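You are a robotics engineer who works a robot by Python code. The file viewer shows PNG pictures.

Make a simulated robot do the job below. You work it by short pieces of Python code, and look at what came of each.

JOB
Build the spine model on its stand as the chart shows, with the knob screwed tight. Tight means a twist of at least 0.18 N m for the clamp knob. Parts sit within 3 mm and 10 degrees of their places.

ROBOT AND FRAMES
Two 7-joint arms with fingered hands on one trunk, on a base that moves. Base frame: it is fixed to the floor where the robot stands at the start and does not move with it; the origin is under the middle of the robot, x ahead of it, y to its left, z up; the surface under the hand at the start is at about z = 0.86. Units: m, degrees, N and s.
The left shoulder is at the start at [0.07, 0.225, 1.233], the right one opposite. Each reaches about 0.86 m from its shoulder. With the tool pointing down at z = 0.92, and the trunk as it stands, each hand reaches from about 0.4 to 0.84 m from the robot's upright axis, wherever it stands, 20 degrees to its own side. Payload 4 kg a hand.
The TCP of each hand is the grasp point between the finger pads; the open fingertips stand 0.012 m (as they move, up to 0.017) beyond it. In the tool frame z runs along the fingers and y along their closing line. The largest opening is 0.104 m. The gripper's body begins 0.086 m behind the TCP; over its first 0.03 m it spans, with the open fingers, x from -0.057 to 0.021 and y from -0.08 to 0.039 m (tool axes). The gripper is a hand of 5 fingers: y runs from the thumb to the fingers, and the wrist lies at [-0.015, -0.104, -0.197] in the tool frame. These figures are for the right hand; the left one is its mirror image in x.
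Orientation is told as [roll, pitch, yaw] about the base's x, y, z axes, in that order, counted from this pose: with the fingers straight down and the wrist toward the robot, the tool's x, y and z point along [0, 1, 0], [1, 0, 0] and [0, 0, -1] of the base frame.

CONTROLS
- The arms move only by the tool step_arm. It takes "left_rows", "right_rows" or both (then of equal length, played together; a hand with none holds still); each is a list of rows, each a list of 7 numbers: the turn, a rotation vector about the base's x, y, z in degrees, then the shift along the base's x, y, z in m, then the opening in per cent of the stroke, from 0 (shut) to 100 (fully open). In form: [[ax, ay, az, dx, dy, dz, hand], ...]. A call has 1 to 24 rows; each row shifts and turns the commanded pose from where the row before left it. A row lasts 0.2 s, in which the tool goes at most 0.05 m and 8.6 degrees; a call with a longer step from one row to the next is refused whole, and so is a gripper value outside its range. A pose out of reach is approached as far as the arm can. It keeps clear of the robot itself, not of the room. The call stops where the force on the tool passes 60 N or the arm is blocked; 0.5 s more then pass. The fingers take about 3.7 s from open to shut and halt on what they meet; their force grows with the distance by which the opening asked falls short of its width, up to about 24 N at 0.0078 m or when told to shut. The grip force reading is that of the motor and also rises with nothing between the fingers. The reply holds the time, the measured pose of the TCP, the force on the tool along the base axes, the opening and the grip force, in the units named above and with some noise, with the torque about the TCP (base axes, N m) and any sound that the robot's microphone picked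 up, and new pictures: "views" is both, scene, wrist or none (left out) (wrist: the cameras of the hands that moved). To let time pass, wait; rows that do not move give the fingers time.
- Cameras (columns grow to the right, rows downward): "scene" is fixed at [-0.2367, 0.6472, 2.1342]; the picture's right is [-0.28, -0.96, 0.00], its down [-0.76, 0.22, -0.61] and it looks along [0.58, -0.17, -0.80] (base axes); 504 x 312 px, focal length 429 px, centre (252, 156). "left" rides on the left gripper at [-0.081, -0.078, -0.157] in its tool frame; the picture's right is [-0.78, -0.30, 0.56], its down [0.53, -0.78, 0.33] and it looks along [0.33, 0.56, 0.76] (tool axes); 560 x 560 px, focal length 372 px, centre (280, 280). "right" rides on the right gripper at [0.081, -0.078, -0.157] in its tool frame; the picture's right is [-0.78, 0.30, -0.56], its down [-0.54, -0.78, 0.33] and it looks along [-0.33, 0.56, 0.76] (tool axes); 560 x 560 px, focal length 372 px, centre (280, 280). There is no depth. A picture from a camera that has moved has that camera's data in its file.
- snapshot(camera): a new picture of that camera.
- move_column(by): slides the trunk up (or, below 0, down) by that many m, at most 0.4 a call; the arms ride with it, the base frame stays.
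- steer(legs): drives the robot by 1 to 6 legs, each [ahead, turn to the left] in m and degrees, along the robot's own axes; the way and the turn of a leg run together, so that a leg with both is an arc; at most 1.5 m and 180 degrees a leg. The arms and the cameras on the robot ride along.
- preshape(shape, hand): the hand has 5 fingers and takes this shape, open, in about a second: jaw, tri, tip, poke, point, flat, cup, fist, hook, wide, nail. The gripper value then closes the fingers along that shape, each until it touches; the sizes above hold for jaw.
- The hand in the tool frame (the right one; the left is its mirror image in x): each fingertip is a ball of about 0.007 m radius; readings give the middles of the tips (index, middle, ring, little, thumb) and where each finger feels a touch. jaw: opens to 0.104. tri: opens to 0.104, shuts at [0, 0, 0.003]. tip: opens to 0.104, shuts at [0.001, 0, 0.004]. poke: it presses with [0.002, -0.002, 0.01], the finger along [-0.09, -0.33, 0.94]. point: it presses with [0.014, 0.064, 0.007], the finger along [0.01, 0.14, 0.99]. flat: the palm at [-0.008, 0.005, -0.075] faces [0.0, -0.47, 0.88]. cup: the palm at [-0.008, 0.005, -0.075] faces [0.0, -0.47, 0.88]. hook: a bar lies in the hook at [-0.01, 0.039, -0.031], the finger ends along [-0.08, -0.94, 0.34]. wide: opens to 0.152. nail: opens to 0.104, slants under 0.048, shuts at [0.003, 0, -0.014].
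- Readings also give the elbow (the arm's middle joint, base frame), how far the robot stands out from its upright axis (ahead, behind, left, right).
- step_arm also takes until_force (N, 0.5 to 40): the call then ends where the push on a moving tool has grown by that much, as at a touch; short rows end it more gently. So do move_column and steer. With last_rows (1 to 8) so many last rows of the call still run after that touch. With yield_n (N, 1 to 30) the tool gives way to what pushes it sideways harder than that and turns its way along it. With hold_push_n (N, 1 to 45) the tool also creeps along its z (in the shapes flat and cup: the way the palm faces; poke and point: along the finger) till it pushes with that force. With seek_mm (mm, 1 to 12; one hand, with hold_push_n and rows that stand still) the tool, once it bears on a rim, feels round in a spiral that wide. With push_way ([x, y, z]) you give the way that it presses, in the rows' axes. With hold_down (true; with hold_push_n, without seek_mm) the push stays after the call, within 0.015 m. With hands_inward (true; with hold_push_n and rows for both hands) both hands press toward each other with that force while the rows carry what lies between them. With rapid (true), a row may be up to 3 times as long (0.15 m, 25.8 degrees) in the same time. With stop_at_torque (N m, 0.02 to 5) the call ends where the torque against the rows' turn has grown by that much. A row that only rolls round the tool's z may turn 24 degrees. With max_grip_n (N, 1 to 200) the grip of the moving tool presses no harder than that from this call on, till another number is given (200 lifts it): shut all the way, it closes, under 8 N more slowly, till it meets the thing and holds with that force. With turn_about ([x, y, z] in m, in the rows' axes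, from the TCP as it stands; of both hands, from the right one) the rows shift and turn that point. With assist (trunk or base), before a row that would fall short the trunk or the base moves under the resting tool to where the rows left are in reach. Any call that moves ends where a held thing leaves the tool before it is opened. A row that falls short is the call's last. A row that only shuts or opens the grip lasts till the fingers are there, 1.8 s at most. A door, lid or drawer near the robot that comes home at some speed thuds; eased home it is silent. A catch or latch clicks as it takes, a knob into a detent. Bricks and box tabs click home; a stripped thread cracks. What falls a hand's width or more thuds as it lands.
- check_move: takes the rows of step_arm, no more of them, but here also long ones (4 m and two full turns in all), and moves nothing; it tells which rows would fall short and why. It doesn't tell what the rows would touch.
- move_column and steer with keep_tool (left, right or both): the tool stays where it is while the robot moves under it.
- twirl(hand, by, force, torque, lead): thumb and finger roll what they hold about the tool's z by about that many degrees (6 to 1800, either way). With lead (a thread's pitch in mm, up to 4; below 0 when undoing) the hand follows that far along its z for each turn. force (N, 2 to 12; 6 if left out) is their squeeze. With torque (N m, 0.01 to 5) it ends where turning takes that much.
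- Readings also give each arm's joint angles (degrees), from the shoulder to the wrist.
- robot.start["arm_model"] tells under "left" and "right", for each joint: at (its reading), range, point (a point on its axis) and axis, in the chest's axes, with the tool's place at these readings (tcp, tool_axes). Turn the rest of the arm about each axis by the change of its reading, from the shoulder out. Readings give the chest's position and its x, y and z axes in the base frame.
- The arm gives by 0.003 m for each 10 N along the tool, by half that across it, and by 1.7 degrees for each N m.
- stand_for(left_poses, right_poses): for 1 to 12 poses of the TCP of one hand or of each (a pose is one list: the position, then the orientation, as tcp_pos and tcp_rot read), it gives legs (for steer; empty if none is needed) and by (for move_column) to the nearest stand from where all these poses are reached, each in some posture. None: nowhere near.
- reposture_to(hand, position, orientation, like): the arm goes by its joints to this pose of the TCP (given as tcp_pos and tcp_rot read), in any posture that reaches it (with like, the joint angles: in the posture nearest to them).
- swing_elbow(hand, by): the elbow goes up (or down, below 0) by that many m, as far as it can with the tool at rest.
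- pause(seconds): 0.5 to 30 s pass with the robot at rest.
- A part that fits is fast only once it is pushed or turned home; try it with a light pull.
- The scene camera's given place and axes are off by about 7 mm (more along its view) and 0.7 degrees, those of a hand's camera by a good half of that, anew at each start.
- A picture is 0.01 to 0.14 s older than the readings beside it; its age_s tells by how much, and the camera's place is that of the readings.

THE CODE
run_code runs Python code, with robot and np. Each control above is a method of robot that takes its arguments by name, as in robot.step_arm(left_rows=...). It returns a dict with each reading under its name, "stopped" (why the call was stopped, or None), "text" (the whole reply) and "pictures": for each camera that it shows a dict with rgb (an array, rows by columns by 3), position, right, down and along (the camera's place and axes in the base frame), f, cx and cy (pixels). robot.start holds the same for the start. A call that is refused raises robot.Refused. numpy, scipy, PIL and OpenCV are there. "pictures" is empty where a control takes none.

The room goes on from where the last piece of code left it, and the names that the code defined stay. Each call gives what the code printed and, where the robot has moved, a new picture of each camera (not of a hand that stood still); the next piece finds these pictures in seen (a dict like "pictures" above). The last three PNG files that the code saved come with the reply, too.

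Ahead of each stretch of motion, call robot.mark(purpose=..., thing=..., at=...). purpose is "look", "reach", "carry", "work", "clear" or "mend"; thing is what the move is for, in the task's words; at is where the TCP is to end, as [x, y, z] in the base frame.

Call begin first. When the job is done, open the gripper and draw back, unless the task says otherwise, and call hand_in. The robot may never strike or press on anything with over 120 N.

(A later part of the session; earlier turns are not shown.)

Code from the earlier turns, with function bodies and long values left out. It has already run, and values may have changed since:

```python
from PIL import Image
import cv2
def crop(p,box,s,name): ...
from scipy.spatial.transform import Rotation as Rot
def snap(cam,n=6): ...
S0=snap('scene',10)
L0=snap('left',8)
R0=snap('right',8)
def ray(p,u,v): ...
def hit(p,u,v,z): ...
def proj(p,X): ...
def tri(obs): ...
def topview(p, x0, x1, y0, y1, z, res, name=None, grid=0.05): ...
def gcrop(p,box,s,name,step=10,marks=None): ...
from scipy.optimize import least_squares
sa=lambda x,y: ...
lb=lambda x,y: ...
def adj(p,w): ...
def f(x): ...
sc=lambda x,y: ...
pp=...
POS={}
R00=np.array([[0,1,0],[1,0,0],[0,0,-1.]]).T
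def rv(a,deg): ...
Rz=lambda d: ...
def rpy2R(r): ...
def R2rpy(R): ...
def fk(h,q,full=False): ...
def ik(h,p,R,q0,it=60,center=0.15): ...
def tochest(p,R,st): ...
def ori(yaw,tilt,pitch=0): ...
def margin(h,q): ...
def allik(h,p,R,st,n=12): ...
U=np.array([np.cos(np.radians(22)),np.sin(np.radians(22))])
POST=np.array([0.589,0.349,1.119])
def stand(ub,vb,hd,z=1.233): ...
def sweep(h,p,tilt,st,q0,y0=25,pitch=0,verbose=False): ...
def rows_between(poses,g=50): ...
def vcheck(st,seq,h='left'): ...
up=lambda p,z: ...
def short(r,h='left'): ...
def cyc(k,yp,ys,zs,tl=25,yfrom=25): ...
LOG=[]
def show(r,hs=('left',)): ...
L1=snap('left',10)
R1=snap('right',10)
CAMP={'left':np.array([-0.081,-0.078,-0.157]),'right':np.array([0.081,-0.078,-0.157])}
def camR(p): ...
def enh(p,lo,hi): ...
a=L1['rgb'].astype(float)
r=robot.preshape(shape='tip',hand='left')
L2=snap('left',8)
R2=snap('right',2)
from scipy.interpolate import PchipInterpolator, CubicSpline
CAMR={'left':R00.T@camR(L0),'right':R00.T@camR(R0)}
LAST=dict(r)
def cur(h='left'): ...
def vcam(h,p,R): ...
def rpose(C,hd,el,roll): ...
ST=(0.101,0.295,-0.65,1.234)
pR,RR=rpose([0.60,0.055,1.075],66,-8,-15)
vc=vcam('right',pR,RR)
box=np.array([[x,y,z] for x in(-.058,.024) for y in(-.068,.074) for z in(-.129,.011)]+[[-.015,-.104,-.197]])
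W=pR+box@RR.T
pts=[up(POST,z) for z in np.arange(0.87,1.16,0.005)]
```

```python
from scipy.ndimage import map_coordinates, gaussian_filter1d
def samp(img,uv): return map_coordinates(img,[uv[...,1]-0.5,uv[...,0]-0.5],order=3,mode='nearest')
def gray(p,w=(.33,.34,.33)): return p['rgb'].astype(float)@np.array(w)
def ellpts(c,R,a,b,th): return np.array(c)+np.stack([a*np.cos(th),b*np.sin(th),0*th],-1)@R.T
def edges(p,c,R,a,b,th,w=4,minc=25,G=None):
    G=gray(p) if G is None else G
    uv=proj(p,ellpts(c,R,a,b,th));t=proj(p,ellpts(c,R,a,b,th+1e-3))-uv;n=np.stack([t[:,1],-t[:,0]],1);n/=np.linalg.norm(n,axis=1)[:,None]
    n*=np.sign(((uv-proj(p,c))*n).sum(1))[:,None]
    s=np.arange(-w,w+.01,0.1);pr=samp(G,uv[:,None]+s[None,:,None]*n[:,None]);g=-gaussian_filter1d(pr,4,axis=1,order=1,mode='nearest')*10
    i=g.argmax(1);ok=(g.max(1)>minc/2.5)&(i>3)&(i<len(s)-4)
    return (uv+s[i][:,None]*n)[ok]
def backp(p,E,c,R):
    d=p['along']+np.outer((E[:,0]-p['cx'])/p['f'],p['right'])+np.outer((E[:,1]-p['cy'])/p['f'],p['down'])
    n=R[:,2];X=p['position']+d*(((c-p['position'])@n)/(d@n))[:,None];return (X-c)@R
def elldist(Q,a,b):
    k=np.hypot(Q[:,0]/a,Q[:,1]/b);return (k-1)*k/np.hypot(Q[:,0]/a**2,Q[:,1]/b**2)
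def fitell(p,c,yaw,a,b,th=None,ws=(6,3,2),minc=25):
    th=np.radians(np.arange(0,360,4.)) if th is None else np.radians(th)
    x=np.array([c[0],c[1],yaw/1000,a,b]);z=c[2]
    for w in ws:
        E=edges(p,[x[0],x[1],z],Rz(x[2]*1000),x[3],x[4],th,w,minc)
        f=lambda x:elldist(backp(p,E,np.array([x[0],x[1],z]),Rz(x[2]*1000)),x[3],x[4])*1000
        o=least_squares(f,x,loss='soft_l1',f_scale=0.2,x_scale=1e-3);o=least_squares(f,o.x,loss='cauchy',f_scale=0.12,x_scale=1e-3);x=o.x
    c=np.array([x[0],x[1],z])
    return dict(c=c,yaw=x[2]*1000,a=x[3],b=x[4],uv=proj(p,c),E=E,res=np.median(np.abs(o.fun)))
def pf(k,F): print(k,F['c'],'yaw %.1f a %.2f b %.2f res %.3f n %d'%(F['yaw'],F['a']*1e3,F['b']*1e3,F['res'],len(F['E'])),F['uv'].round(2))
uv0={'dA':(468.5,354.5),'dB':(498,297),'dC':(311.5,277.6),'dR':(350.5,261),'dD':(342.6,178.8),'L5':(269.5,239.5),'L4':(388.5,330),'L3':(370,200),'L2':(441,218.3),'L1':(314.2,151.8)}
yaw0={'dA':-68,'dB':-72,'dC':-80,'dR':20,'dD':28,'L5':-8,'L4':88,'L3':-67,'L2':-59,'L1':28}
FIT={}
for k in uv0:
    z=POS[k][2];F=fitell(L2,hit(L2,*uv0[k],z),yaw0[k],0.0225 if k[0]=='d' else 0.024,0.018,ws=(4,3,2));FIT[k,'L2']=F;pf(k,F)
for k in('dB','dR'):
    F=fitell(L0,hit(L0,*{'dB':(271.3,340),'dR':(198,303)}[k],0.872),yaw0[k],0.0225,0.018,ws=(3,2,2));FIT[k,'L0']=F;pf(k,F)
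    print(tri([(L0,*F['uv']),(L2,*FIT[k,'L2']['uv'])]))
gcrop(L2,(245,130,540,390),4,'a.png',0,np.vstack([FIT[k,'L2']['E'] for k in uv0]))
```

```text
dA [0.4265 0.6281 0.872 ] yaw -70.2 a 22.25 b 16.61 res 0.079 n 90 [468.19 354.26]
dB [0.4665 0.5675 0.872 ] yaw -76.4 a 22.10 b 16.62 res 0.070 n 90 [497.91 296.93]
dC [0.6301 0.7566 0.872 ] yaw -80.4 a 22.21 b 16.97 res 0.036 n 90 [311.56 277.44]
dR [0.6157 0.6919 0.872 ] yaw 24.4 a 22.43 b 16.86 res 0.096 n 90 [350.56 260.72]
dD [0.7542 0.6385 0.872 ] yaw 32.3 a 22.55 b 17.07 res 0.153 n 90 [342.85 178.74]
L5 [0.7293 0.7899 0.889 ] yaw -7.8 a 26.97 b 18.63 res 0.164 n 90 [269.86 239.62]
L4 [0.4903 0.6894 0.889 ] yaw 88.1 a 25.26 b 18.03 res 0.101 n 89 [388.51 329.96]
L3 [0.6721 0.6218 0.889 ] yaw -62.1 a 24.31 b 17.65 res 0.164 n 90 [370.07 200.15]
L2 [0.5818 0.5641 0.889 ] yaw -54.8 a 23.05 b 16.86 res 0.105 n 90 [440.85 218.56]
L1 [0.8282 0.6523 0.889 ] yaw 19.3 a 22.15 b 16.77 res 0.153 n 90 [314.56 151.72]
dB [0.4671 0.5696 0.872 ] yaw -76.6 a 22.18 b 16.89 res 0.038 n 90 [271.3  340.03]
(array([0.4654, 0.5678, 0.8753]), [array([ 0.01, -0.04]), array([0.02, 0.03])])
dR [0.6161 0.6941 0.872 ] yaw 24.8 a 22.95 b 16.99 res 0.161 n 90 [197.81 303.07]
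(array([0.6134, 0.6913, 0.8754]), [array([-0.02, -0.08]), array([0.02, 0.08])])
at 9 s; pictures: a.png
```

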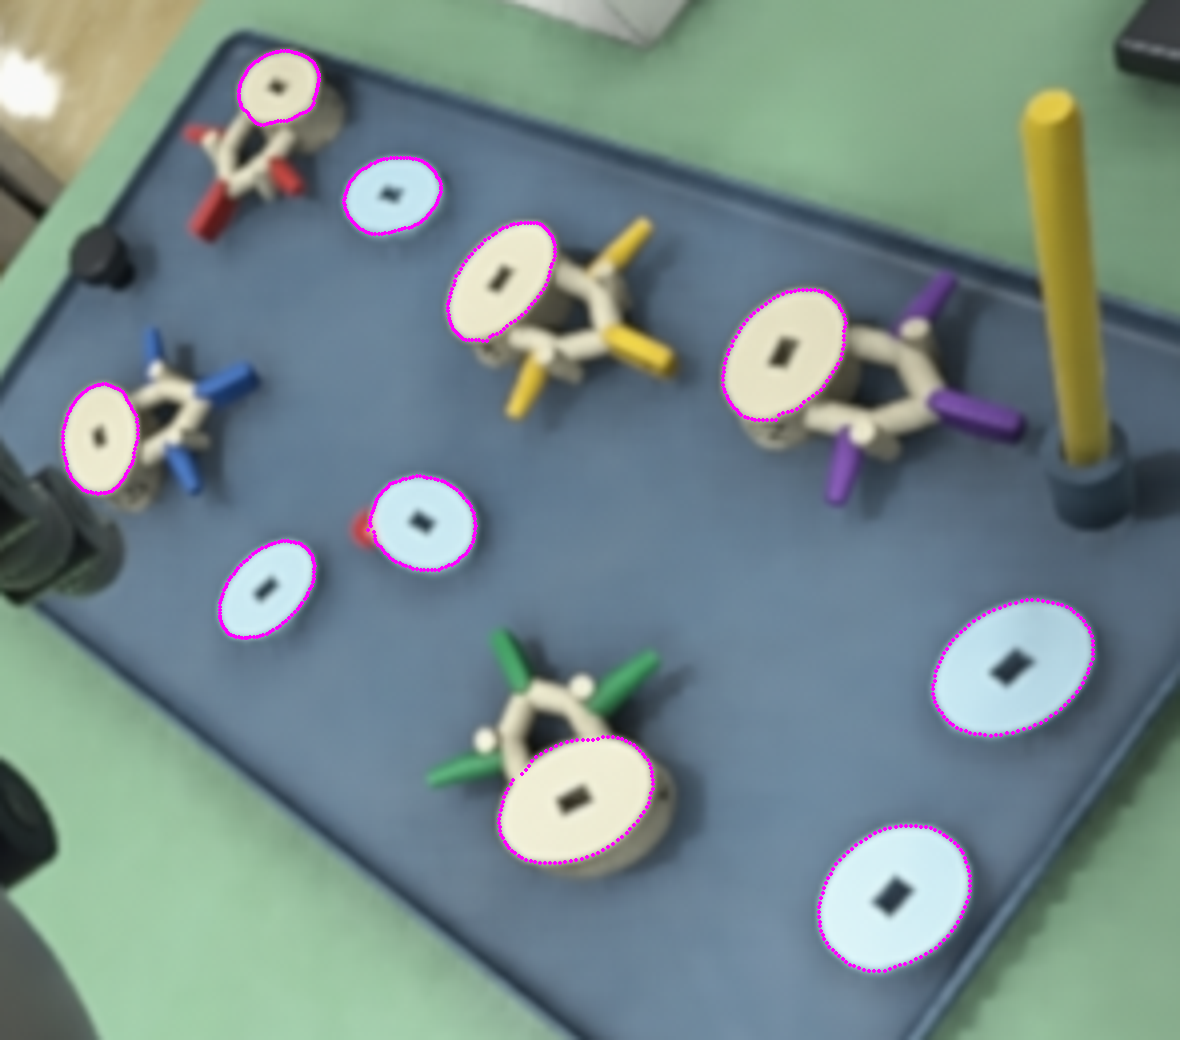

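```python
def path(wps,h='left',n=None,vmax=0.04,wmax=7.6,g=None,start=None,ease=True):
    # wps: list of (pos,rpy); smooth path from the present pose; returns rows
    p0,r0=(np.array(LAST[h+'_tcp_pos']),np.array(LAST[h+'_tcp_rot'],float)) if start is None else (np.array(start[0]),np.array(start[1],float))
    r0=r0.copy();r0[2]+=360*np.round((wps[0][1][2]-r0[2])/360)
    Wp=np.array([np.r_[p0,r0]]+[np.r_[p,r] for p,r in wps],float)
    d=np.maximum(np.linalg.norm(np.diff(Wp[:,:3],axis=0),axis=1)/vmax,np.linalg.norm(np.diff(Wp[:,3:],axis=0),axis=1)/wmax)+1e-6
    s=np.r_[0,np.cumsum(d)];sp=PchipInterpolator(s,Wp);ss=np.linspace(0,s[-1],400);X=sp(ss)
    Rs=Rot.from_euler('xyz',X[:,3:],degrees=True)
    c=np.r_[0,np.cumsum(np.maximum(np.linalg.norm(np.diff(X[:,:3],axis=0),axis=1)/vmax,np.degrees((Rs[1:]*Rs[:-1].inv()).magnitude())/wmax)+1e-9)]
    if n is None: n=max(2,int(np.ceil(c[-1]+(1.5 if ease else 0))))
    w=np.ones(n)
    if ease and n>=4: w[0]=w[-1]=0.4;w[1]=w[-2]=0.8
    X=sp(np.interp(np.r_[0,np.cumsum(w)]/w.sum()*c[-1],c,ss));Rs=Rot.from_euler('xyz',X[:,3:],degrees=True)
    g=GRIP[h] if g is None else g
    return np.c_[np.degrees((Rs[1:]*Rs[:-1].inv()).as_rotvec()),np.diff(X[:,:3],axis=0),np.broadcast_to(g,n)].tolist()
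GRIP={'left':100,'right':100}
def do(left=None,right=None,quiet=False,**kw):
    global LAST
    a={}
    if left is not None:a['left_rows']=[list(map(float,x)) for x in left]
    if right is not None:a['right_rows']=[list(map(float,x)) for x in right]
    r=robot.step_arm(views='none',**a,**kw);LOG.append(r);LAST.update(r)
    if left is not None:GRIP['left']=left[-1][6]
    if right is not None:GRIP['right']=right[-1][6]
    if not quiet: show(r,[h for h,x in(('left',left),('right',right)) if x is not None])
    return r
eR=R2rpy(RR)
rr=path([([0.675,0.25,1.15],eR*0.5),(pR,eR)],'right')
lr=path([([0.44,0.645,1.07],[-14,0,-42]),([0.4262,0.628,0.945],[-25,0,-70])],n=len(rr),g=57)
print(len(rr));c=robot.check_move(left_rows=lr,right_rows=rr);print(c['text'])
if 'fall short' not in c['text']:
    robot.mark(purpose='reach',thing='first disc',at=[0.426,0.628,0.875])
    r=do(lr,rr);print(r['left_fingertips'])
    L3=snap('left',8);R3=snap('right',10)
```

```text
14
every row is in reach
left fingertips at the last pose, as now bent (base frame): [[0.444, 0.574, 0.943], [0.45, 0.639, 0.981], [0.465, 0.65, 0.981], [0.476, 0.655, 0.979], [0.405, 0.682, 0.944]]
right fingertips at the last pose, as now bent (base frame): [[0.696, 0.256, 1.057], [0.712, 0.255, 1.051], [0.728, 0.251, 1.047], [0.744, 0.232, 1.051], [0.66, 0.187, 0.969]]
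t=14.0 stopped=None
 left p=[0.427, 0.627, 0.9463] r=[-25.1, -0.2, -69.7] F=[-0.1, 0.1, -0.3] T=[-0.02, 0.01, 0.04] w=0.0589 gf=0.0 q=[61.0, 88.9, -81.6, 108.6, 129.6, -67.6, -57.1]
 right p=[0.6813, 0.2199, 1.0146] r=[32.6, -47.4, 58.4] F=[-0.5, -0.4, -0.4] T=[-0.01, -0.02, 0.01] w=0.1038 gf=0.0 q=[91.0, 32.7, -131.7, 67.3, -139.5, -63.8, -110.4] {"left joints allow a turn about the tool's z of": [140.0, -190.0], "right joints allow a turn about the tool's z of": [80.0, -60.0]}
[[-0.0003, 0.0372, 0.0039], [0.0093, -0.0042, -0.0469], [0.0253, -0.0072, -0.0547], [0.0348, -0.0084, -0.0619], [0.0, -0.0379, 0.0032]]
at 14 s; pictures: scene, right, left
```

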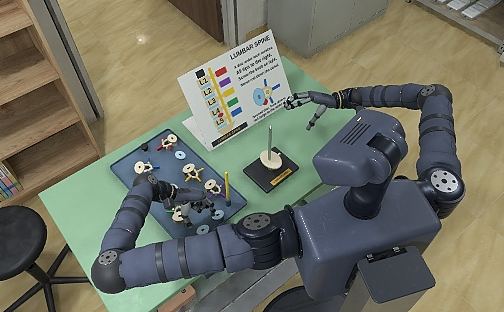

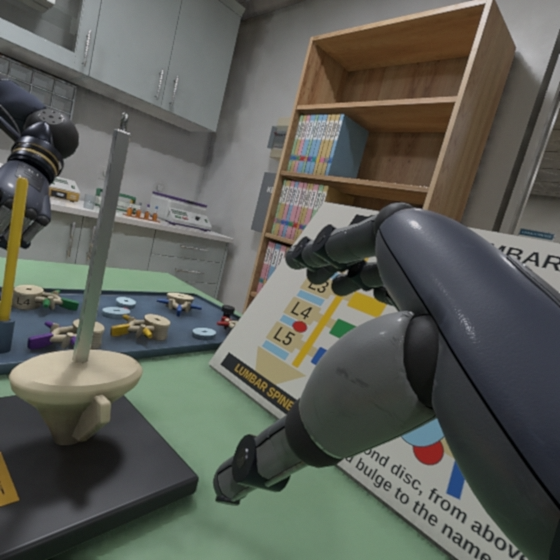

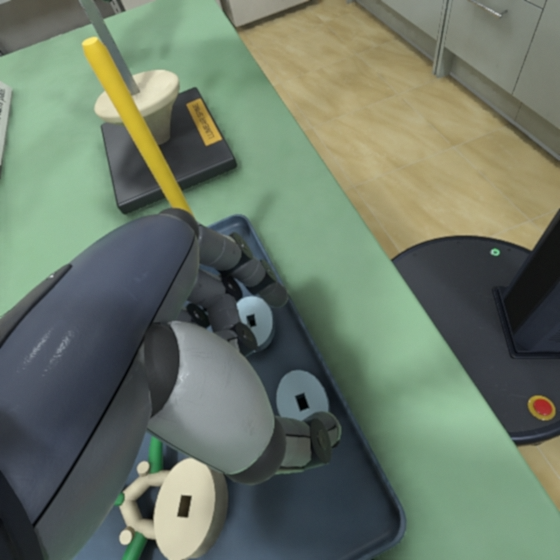

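```python
gcrop(L3,(190,230,380,480),5,'a.png',20)
gcrop(R3,(0,270,250,360),6,'b.png',20)
gcrop(R3,(100,100,145,160),16,'c.png',5)
for k,uv in(('dA',(302,401)),('dB',(251.5,320)),('L4',(184,506))):
    G=FIT[k,'L2'];F=fitell(L3,hit(L3,*uv,G['c'][2]),G['yaw'],G['a'],G['b'],ws=(4,3,2));FIT[k,'L3']=F;pf(k,F)
    print(tri([(L3,*F['uv']),(L2,*G['uv'])]))
```

```text
dA [0.425  0.6363 0.872 ] yaw -70.0 a 21.93 b 16.85 res 0.082 n 66 [301.95 401.24]
(array([0.43  , 0.6296, 0.8483]), [array([-2.46, -0.94]), array([0.51, 1.64])])
dB [0.4656 0.5756 0.872 ] yaw -77.3 a 22.35 b 16.98 res 0.078 n 56 [251.03 320.9 ]
(array([0.472 , 0.5657, 0.8523]), [array([-0.69, -0.11]), array([0.3 , 0.45])])
L4 [0.4889 0.6993 0.889 ] yaw 88.1 a 24.86 b 17.77 res 0.063 n 83 [184.47 506.06]
(array([0.5104, 0.699 , 0.8368]), [array([ 0.43, -0.09]), array([-0.14, -0.14])])
at 14 s; pictures: a.png, b.png, c.png
```

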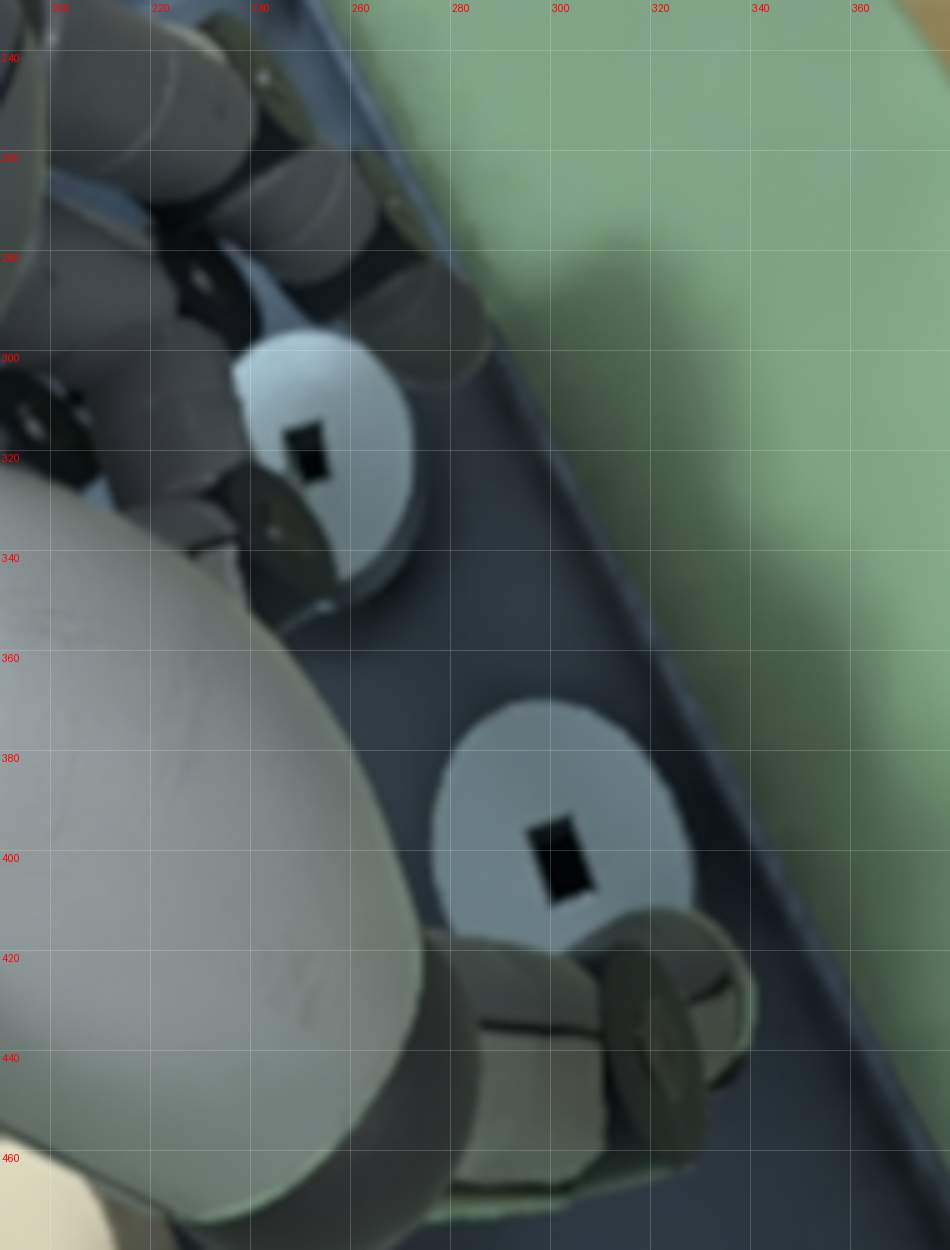

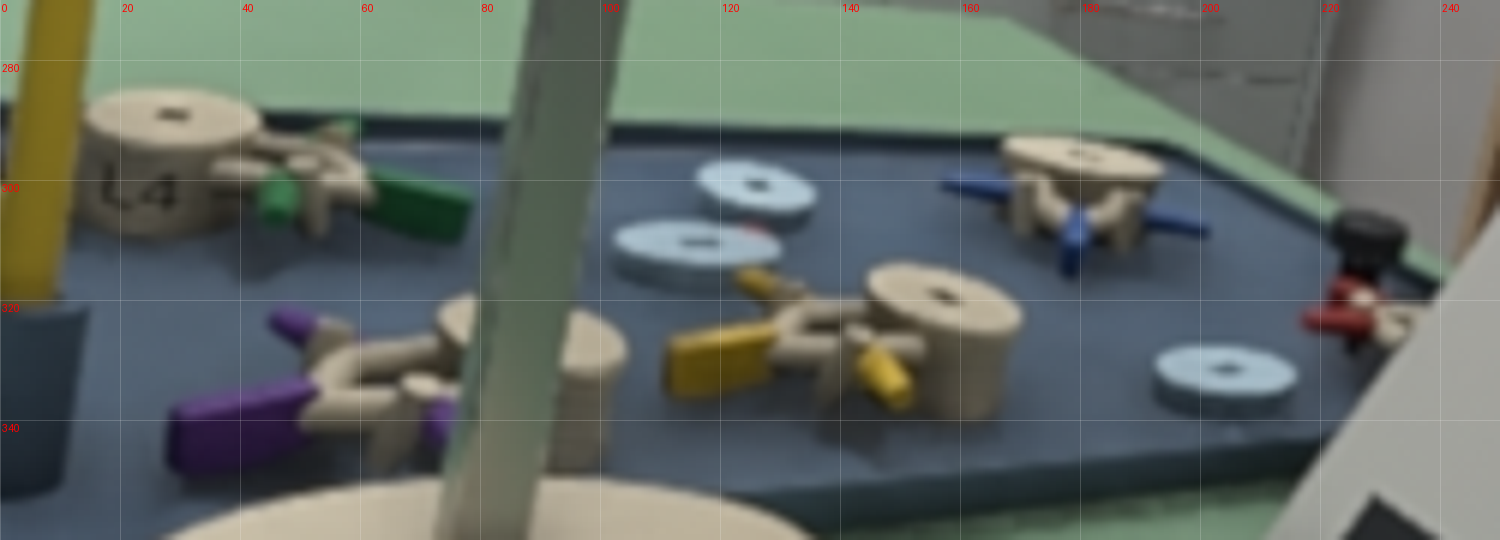

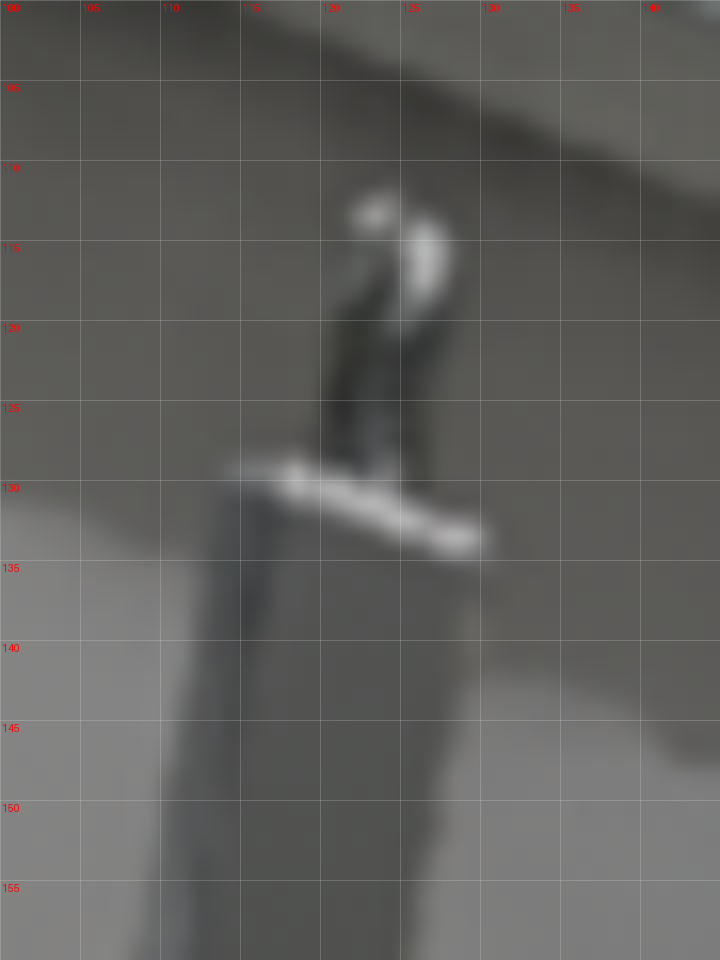

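```python
from scipy.ndimage import label, binary_fill_holes
def blob(p,u,v,rad=30,thr=None,fill=True):
    a=p['rgb'].astype(float);x0,y0=max(0,int(u-rad)),max(0,int(v-rad));sub=a[y0:int(v+rad),x0:int(u+rad)]
    big=cv2.resize(sub,None,fx=4,fy=4,interpolation=cv2.INTER_CUBIC);c=a[int(v),int(u)]
    d=np.linalg.norm(big-c,axis=2);m,n=label(d<(thr or 50));m=m==m[int((v-y0)*4),int((u-x0)*4)]
    if fill:m=binary_fill_holes(m)
    ys,xs=np.nonzero(m);return np.array([x0+(xs.mean()+.5)/4,y0+(ys.mean()+.5)/4]),m.sum()/16
PICS={'L0':L0,'L2':L2,'L3':L3,'R0':R0,'R1':R1,'R3':R3,'S0':S0}
OBS=[]
def ob(pn,k,uv,s=0.3): OBS.append((pn,k,np.array(uv,float),s))
for (k,pn),F in FIT.items(): ob(pn,k,F['uv'],0.25)
seeds={'L0':{'cRed':(187,37),'cPur':(208,56),'cYel':(228,74),'cGrn':(247,91),'cBlk':(145,64),'dotR':(234,129.5),'dotY':(316,31),'dotG':(301.5,52)},
'R1':{'cRed':(198,118),'cPur':(185,154),'cYel':(172,187),'cGrn':(160,218),'cBlu':(149,246),'cBlk':(129,49),'dotR':(96,218),'dotY':(259.5,269),'dotG':(234,262.5)},
'R0':{'dotY':(115,97),'dotG':(80,81)},
'R3':{'cGrn':(342,331),'dotR':(301,327)},
'L2':{'dotR':(402.5,33)},
'S0':{'cRed':sa(305,312),'cPur':sa(329,373),'cYel':sa(353,433),'cGrn':sa(376,492),'cBlu':sa(399,550),'cBlk':sa(182,322),'dotR':sa(303,570)}}
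for pn,d in seeds.items():
    for k,uv in d.items():
        c,A=blob(PICS[pn],*uv,thr=28 if k=='dotG' else 42 if 'Y' in k else 60);print(pn,k,(c-uv).round(1),A);ob(pn,k,c,0.35)
for k,(uv,z) in pp.items():
    if k not in('knob','nerve'): ob('S0',k,uv,0.35)
rb=lambda x,y:(x/6,270+y/6)
for k,uv in {'L4':rb(173,115),'dC':rb(757,185),'dR':rb(699,243),'L5':rb(1085,154),'L3':rb(945,295),'dD':rb(1226,369)}.items(): ob('R3',k,uv,0.3)
ob('R3','postsh',(100+355/16,100+506/16),0.6);ob('R3','posttop',(100+400/16,100+203/16),0.7)
ob('L0','posttop',lb(134,326),0.7);ob('S0','posttop',sa(603,629),0.6)
a=gcrop(L3,(70,25,250,220),4,None,20);b=gcrop(L0,(355,165,425,245),8,None,10);c=gcrop(L0,(255,72,290,102),14,None,5)
def hcat(ims,name):
    I=Image.new('RGB',(sum(i.width for i in ims),max(i.height for i in ims)));x=0
    for i in ims:I.paste(i,(x,0));x+=i.width
    I.save(name)
hcat([a,b,c],'a.png')
def ballmarks(cam,tips):
    out=[]
    for t in tips:
        d=np.array(t)-cam['position'];d/=np.linalg.norm(d);e1=np.cross(d,[1,0,0.3]);e1/=np.linalg.norm(e1);e2=np.cross(d,e1);th=np.linspace(0,6.28,30)
        out.append(proj(cam,t+0.007*(np.outer(np.cos(th),e1)+np.outer(np.sin(th),e2))));out.append(proj(cam,t)[None])
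    return np.vstack(out)
tc=vcam('left',np.zeros(3),np.eye(3))
m3=ballmarks(tc,np.array(LOG[2]['left_fingertips'])[[0,4]]);m2=ballmarks(tc,np.array(LOG[1]['left_fingertips'])[[0,4]])
hcat([gcrop(L3,(245,265,305,325),7,None,10,m3),gcrop(L3,(295,400,355,460),7,None,10,m3),gcrop(L2,(235,235,295,295),7,None,10,m2),gcrop(L2,(310,455,370,515),7,None,10,m2)],'b.png')
```

```text
L0 cRed [0.3 0.5] 374.9375
L0 cPur [0.1 0.2] 370.375
L0 cYel [-0.2  0.2] 302.3125
L0 cGrn [-0.1  0.2] 307.4375
L0 cBlk [-0.3 -0.2] 289.375
L0 dotR [0.1 0. ] 67.125
L0 dotY [0.2 0.4] 37.4375
L0 dotG [ 0.  -0.1] 38.625
R1 cRed [0.1 1.3] 950.375
R1 cPur [-0.7  1.7] 841.125
R1 cYel [-0.4  1.7] 675.8125
R1 cGrn [0.3 0.9] 613.8125
R1 cBlu [0.8 0.6] 540.625
R1 cBlk [-1.  2.] 1179.9375
R1 dotR [ 1.  -0.1] 192.375
R1 dotY [0.7 0.1] 43.3125
R1 dotG [0.2 0.5] 52.1875
R0 dotY [ 0.4 -0.2] 89.875
R0 dotG [0.6 0.8] 101.75
R3 cGrn [-0.7 -2.4] 260.3125
R3 dotR [-1.1 -0.3] 115.0625
L2 dotR [ 0.6 -0.6] 118.9375
S0 cRed [ 0.3 -0.1] 61.5625
S0 cPur [0.2 0.1] 65.0625
S0 cYel [0.  0.3] 50.0625
S0 cGrn [0.1 0.3] 58.0
S0 cBlu [0.  0.2] 56.5625
S0 cBlk [ 0. -0.] 49.5
S0 dotR [ 0.4 -0. ] 14.4375
at 14 s; pictures: a.png, b.png
```

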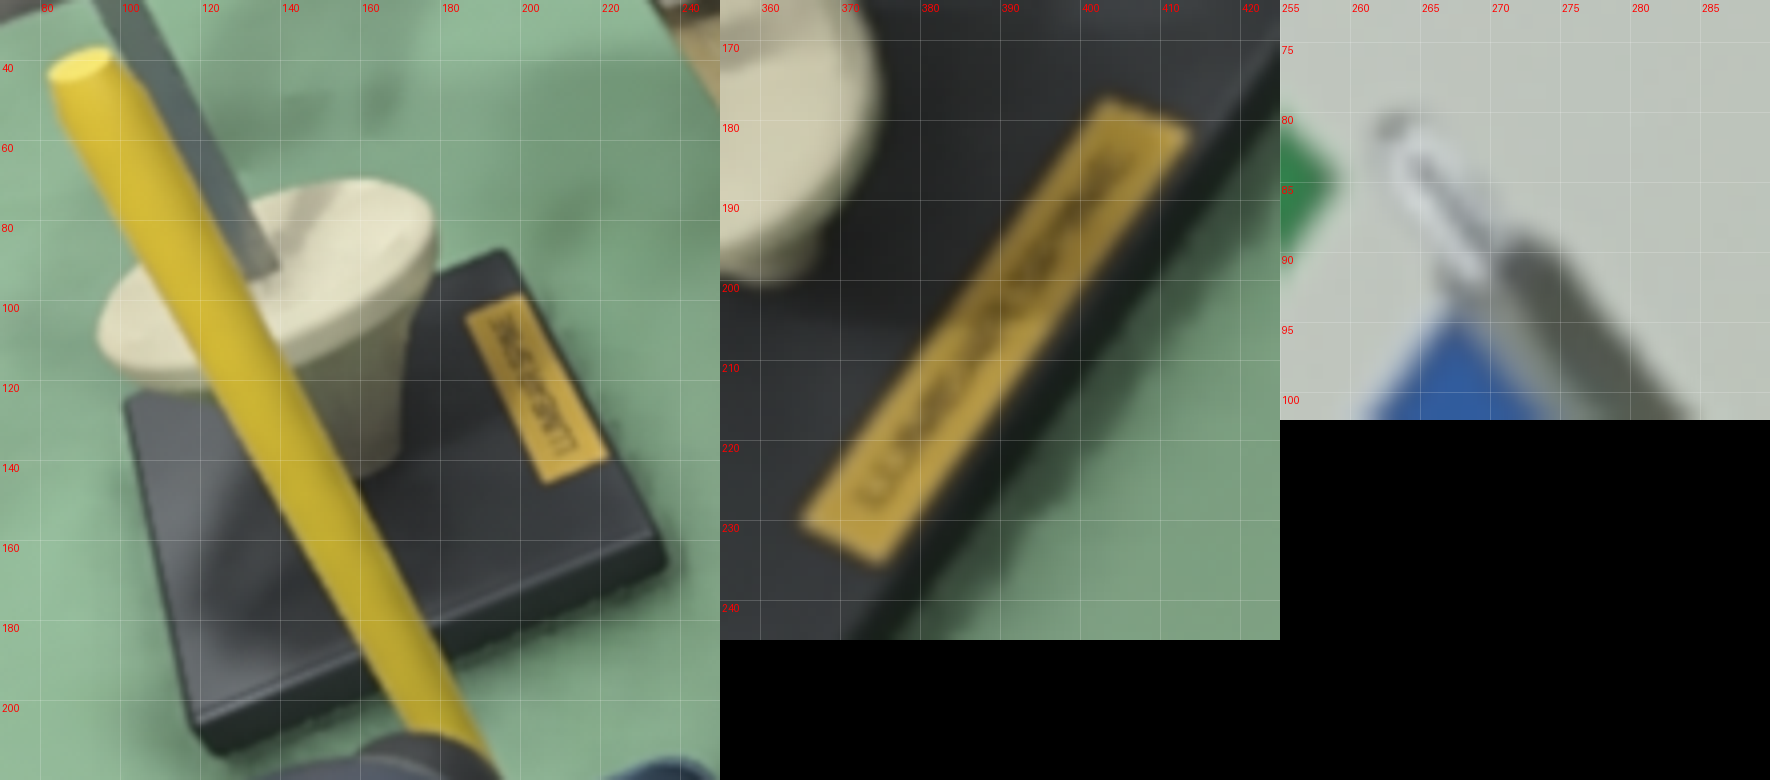

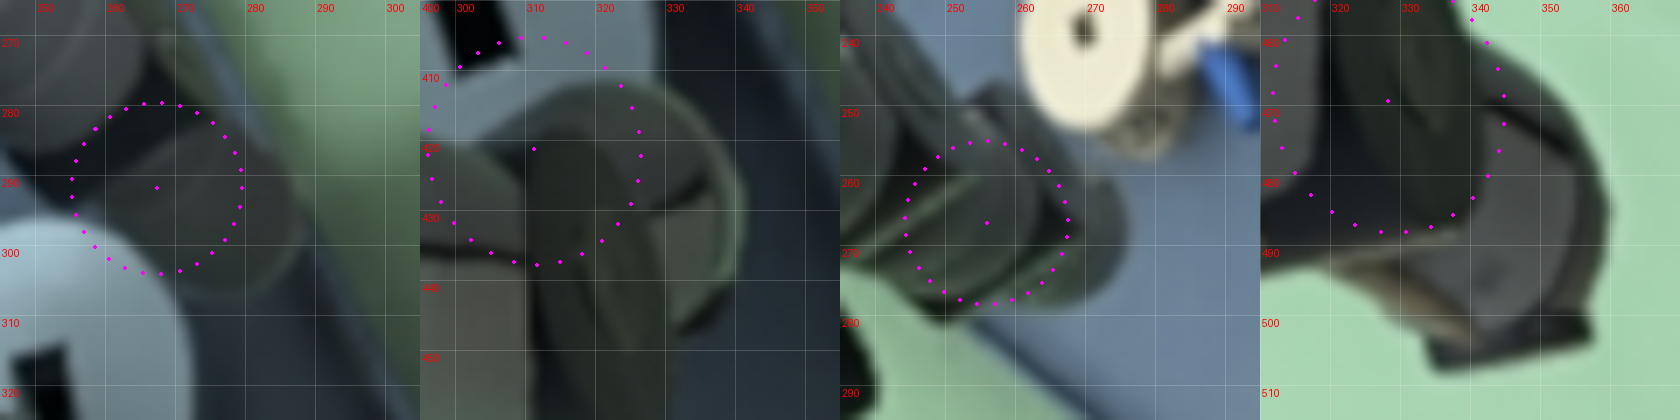

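```python
la=lambda x,y:(70+x/4,25+y/4); lc=lambda x,y:(355+(x-720)/8,165+y/8); ra=lambda x,y:(x/7,400+y/7)
# name plate corners: F far, N near; L left, R right
for k,uv in {'nFR':la(464,317),'nNR':la(522,293),'nNL':la(610,457),'nFL':la(545,486)}.items(): ob('L3',k,uv,0.4)
for k,uv in {'nFR':lc(1103,95),'nNR':lc(1193,128),'nNL':lc(881,569),'nFL':lc(797,522)}.items(): ob('L0',k,uv,0.4)
for k,uv in {'nFR':ra(802,796),'nNR':ra(787,941),'nNL':ra(37,1105),'nFL':ra(65,929)}.items(): ob('R1',k,uv,0.4)
ob('L3','nerve',la(79.5,64),0.4);ob('L2','nerve',(340+838/5,140+83/5),0.4)
ob('L0','postsh',(270.2,90.4),0.7);ob('R1','postsh',ra(727,718),0.8);ob('R1','posttop',ra(745,738),0.8)
OBS=[o for o in OBS if (o[0],o[1])!=('R3','cGrn')]
TIPOBS=[('left',np.array([-0.0003,0.0372,0.0039]),(276.3,295.3),1.2),('left',np.array([0.0009,0.0565,0.0028]),(264.6,267.7),1.5),('left',np.array([0,-0.0379,0.0032]),(324,428.5),2.5)]
def adjc(p,w):
    M=camR(p);q=dict(p);q['position']=p['position']+M@w[:3];M=M@Rot.from_rotvec(w[3:]).as_matrix()
    q['right'],q['down'],q['along']=M.T;return q
HE={'L':np.zeros(6),'R':np.zeros(6),'S':np.zeros(6)};LM={};DP={}
def BA(extra=None,verbose=True):
    pns=sorted({o[0] for o in OBS});ks=sorted({o[1] for o in OBS})
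    for k in ks:
        if k not in LM:
            LM[k]=POS[k].copy() if k in POS else tri([(adjc(PICS[o[0]],HE[o[0][0]]),*o[2]) for o in OBS if o[1]==k])[0]
    x0=np.concatenate([HE[c] for c in 'LRS']+[DP.get(p,np.zeros(6)) for p in pns]+[LM[k] for k in ks])
    by={p:([ks.index(o[1]) for o in OBS if o[0]==p],np.array([o[2] for o in OBS if o[0]==p]),np.array([o[3] for o in OBS if o[0]==p])) for p in pns}
    def un(x): return dict(zip('LRS',x[:18].reshape(3,6))),dict(zip(pns,x[18:18+6*len(pns)].reshape(-1,6))),x[18+6*len(pns):].reshape(-1,3)
    def f(x):
        he,dp,X=un(x);r=[]
        for p in pns:
            c=adjc(PICS[p],he[p[0]]+dp[p]);i,uv,s=by[p];r.append(((proj(c,X[i])-uv)/s[:,None]).ravel())
        for p in pns: r.append(dp[p]/np.array([.0007]*3+[.0012]*3))
        for c in 'LRS': r.append(he[c]/(np.array([.007]*3+[.009]*3) if c=='S' else np.array([.0035]*3+[.005]*3)))
        for h,t,uv,s in TIPOBS: r.append((proj(adjc(vcam(h,np.zeros(3),np.eye(3)),he[h[0].upper()]),t)-uv)/s)
        D=dict(zip(ks,X))
        z=np.array([D[k][2] for k in('dA','dB','dC','dD','dR')]);r.append((z-z.mean())/0.0001)
        r.append((D['posttop'][:2]-D['postsh'][:2])/0.0002)
        if extra:r+=extra(D)
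        return np.concatenate(r)
    o=least_squares(f,x0,x_scale=1e-3,loss='soft_l1',f_scale=2);he,dp,X=un(o.x);HE.update(he);DP.update(dp);LM.update(dict(zip(ks,X)))
    sd=np.sqrt(np.diag(np.linalg.inv(o.jac.T@o.jac)));hs,_,Xs=un(sd)
    print('cost',o.cost,len(o.fun)-len(x0))
    for c in 'LRS':print(c,(he[c]*1000).round(1),(hs[c]*1000).round(1))
    if verbose:
        for p in pns:print(p,(dp[p]*1000).round(1))
        for k,s in zip(ks,Xs):print(k,LM[k],(s*1000).round(1))
    for ob_ in OBS:
        e=proj(cam(ob_[0]),LM[ob_[1]])-ob_[2]
        if np.abs(e).max()>2.2*ob_[3]:print('out',ob_[:2],e)
def cam(pn): return adjc(PICS[pn],HE[pn[0]]+DP.get(pn,0))
def ex(D):
    z=np.array([D[k][2] for k in('nFL','nFR','nNL','nNR')]);return [(z-z.mean())/0.0001]
BA(ex)
```

```text
cost 20.26493579519356 99
L [-5.  -2.8  5.  -6.1 -0.6 -1.4] [0.6 0.7 1.1 1.7 2.  1.6]
R [ 0.3 -0.5  7.1  1.1  1.1  4. ] [1.2 1.  1.2 2.1 1.9 1.5]
S [-2.7  4.  -1.1 -6.4 -6.4 10.4] [5.1 5.3 3.6 3.7 3.6 2.5]
L0 [ 0.  -0.3 -0.2  0.6  0.5  0.2]
L2 [-0.1  0.4  0.1 -1.1 -0.2 -0.2]
L3 [ 0.2 -0.4  0.2  0.3 -0.2 -0.1]
R0 [ 0.1 -0.2 -0.1  0.4  0.1  0.2]
R1 [ 0.4 -0.3 -0.1  0.  -0.4  0.5]
R3 [-0.5  0.5  0.4 -0.3  0.4 -0.5]
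S0 [-0.   0.  -0.  -0.1 -0.1  0.2]
L1 [0.8282 0.6599 0.8899] [7.3 1.2 6.7]
L2 [0.5821 0.5714 0.8946] [10.   1.8 17.2]
L3 [0.6745 0.6289 0.8898] [0.9 0.9 1.1]
L4 [0.4932 0.6955 0.8898] [0.7 0.7 1.2]
L5 [0.7302 0.7962 0.8899] [1.2 1.2 1.4]
cBlk [0.9033 0.5116 1.1055] [2.  1.  1.6]
cBlu [0.8421 0.4038 0.9376] [3.2 1.  5.2]
cGrn [0.8612 0.4115 0.9733] [1.6 0.9 1.7]
cPur [0.8992 0.427  1.0445] [1.8 0.9 1.7]
cRed [0.9182 0.4349 1.0801] [2.  0.9 1.7]
cYel [0.8801 0.4195 1.0089] [1.7 0.9 1.7]
dA [0.4301 0.6335 0.8735] [0.7 0.7 1.1]
dB [0.4701 0.5738 0.8735] [0.6 0.7 1.1]
dC [0.6314 0.7626 0.8735] [0.9 1.  1.1]
dD [0.7545 0.6459 0.8735] [1.  1.  1.1]
dR [0.6173 0.6982 0.8735] [0.8 0.9 1.1]
dotG [0.8873 0.2994 0.9423] [1.5 1.1 1.6]
dotR [0.8277 0.4674 0.956 ] [1.1 0.9 1. ]
dotY [0.9032 0.2605 0.9423] [1.5 1.1 1.6]
nFL [0.5375 0.3694 0.88  ] [0.7 0.8 1.1]
nFR [0.5761 0.2863 0.8801] [0.8 0.9 1.1]
nNL [0.5199 0.3611 0.88  ] [0.7 0.8 1.1]
nNR [0.5589 0.2786 0.8801] [0.8 0.9 1.1]
nerve [0.5023 0.5245 1.055 ] [0.7 0.7 1. ]
postsh [0.5913 0.3551 1.1088] [0.7 0.7 1.1]
posttop [0.5912 0.3551 1.1212] [0.7 0.7 1.1]
at 14 s; pictures: none, as the robot has not moved
```

```python
PIN=np.array([-0.0001,-0.0003,0.0036])   # middle between the two tips in the tool frame
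def tcp_for(pinch,rpy): return np.array(pinch)-rpy2R(rpy)@PIN
def cs(h='left',n=6): return adjc(snap(h,n),HE[h[0].upper()])
e=[-25,0,-70]
tgt=tcp_for(up(LM['dA'],0.882),e)
r=do(path([(tgt,e)],vmax=0.02));print(tgt,r['left_fingertips'])
PICS['L4']=snap('left',8);c=cam('L4')
F=fitell(c,LM['dA'],-70,0.0222,0.0168);pf('dA',F);FIT['dA','L4']=F
def tcp_cam(p,h='left'):
    R=camR(p)@CAMR[h].T;return p['position']-R@CAMP[h],R
p_,R_=tcp_cam(PICS['L4']);print(p_,R2rpy(R_))
tc=adjc(vcam('left',np.zeros(3),np.eye(3)),HE['L'])
gcrop(c,(220,265,380,465),5,'a.png',20,np.vstack([F['E'],ballmarks(tc,np.array(r['left_fingertips'])[[0,4]])]))
```

```text
t=15.4 stopped=None
 left p=[0.4309, 0.6342, 0.884] r=[-24.9, 0.2, -70.3] F=[-0.3, -0.4, 0.0] T=[-0.04, -0.03, 0.01] w=0.0589 gf=0.1 q=[55.4, 83.9, -84.5, 101.9, 128.9, -63.0, -64.5] {"left joints allow a turn about the tool's z of": [140.0, -200.0]}
[0.4317 0.6338 0.8852] [[-0.0003, 0.0372, 0.0039], [0.0093, -0.0042, -0.0469], [0.0253, -0.0072, -0.0547], [0.0348, -0.0084, -0.0619], [0.0, -0.0379, 0.0032]]
numpy/_core/fromnumeric.py:3860: RuntimeWarning: Mean of empty slice.
  return _methods._mean(a, axis=axis, dtype=dtype,
numpy/_core/_methods.py:144: RuntimeWarning: invalid value encountered in scalar divide
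  ret = ret.dtype.type(ret / rcount)
dA [0.4301 0.6335 0.8735] yaw -70.0 a 22.20 b 16.80 res nan n 0 [297.02 356.7 ]
[0.4302 0.6362 0.8867] [-24.9323   0.1452 -70.2796]
at 16 s; pictures: scene, left, a.png
```

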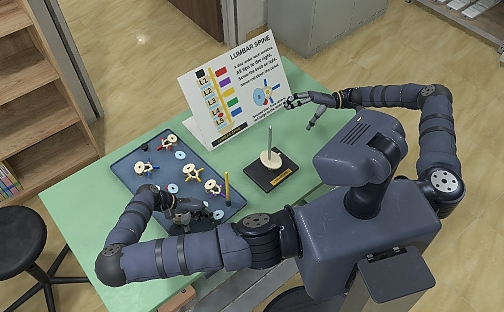

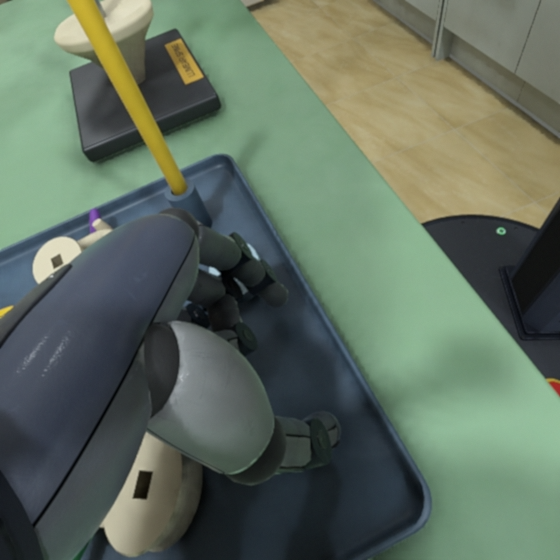

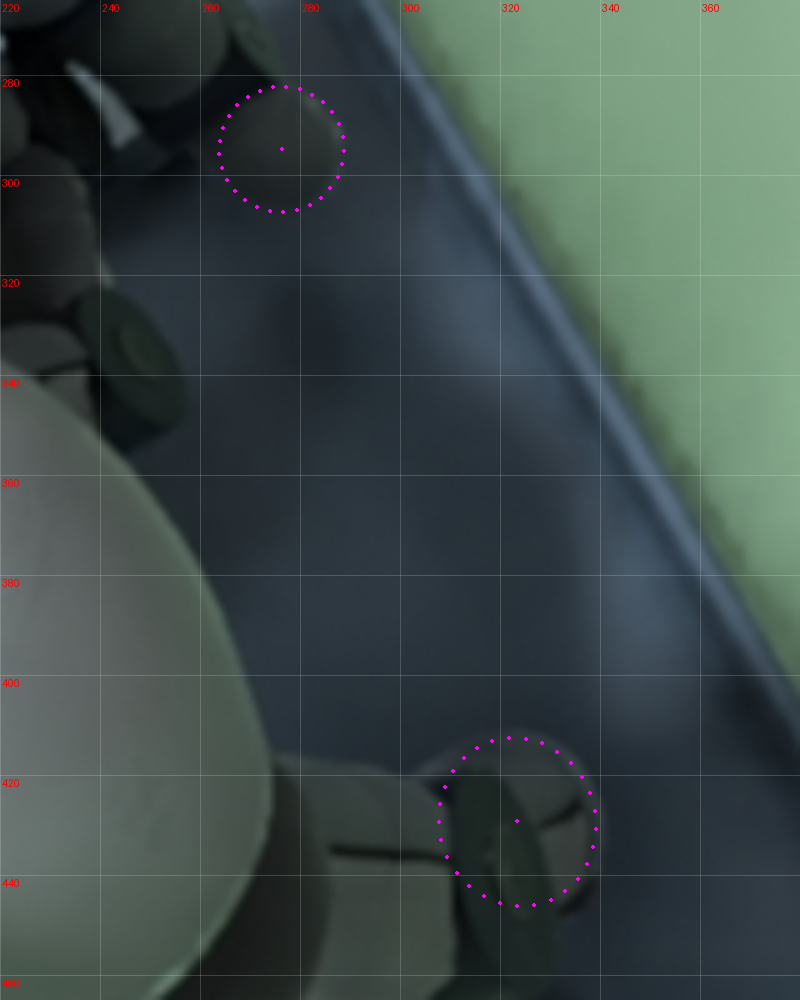

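```python
print(r['text'])
S2=snap('scene',6);Rr=snap('right',4);l=snap('left',1)
hcat([gcrop(S0,(140,160,260,270),7,None,0),gcrop(S2,(140,160,260,270),7,None,0)],'a.png')
gcrop(np.clip((l['rgb']/255.)**0.6*300,0,255),(100,130,460,560),2.5,'b.png',0)
gcrop(Rr,(0,150,260,400),4,'c.png',0)
```

```text
time_s: 15.4
left_tcp_pos: [0.4309, 0.6342, 0.884]
left_tcp_rot: [-24.9, 0.2, -70.3]
left_force: [-0.3, -0.4, 0.0]
left_torque: [-0.04, -0.03, 0.01]
left_grip_width: 0.0589
left_gripper_force: 0.1
left_shape: tip
left_fingertips: [[-0.0003, 0.0372, 0.0039], [0.0093, -0.0042, -0.0469], [0.0253, -0.0072, -0.0547], [0.0348, -0.0084, -0.0619], [0.0, -0.0379, 0.0032]]
left_joint angles: [55.4, 83.9, -84.5, 101.9, 128.9, -63.0, -64.5]
left_elbow: [0.2241, 0.8456, 1.2055]
right_tcp_pos: [0.6817, 0.2198, 1.0145]
right_tcp_rot: [32.6, -47.4, 58.4]
right_force: [0.0, 0.8, 0.1]
right_torque: [-0.02, 0.01, 0.02]
right_grip_width: 0.1038
right_gripper_force: 0.0
right_shape: jaw
right_fingertips: [[0.0067, 0.0585, 0.003], [-0.0115, 0.0595, 0.0041], [-0.0283, 0.0588, 0.0003], [-0.0437, 0.0568, -0.0195], [0.0007, -0.0592, 0.0015]]
right_joint angles: [91.0, 32.7, -131.7, 67.3, -139.5, -63.8, -110.4]
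right_elbow: [0.4523, -0.1018, 1.224]
left joints allow a turn about the tool's z of: [140.0, -200.0]
trunk travel left (down, up): [-0.728, 0.212]
robot x, y, heading: [0.1009, 0.2956, -0.6]
stands out: [0.66, 0.27, 0.612, 0.469]
chest position: [0.1012, 0.2946, 1.2343]
chest axes: [[0.9999, -0.012, -0.0002], [0.012, 0.9999, -0.0001], [0.0002, 0.0001, 1.0]]
at 16 s; pictures: a.png, b.png, c.png
```

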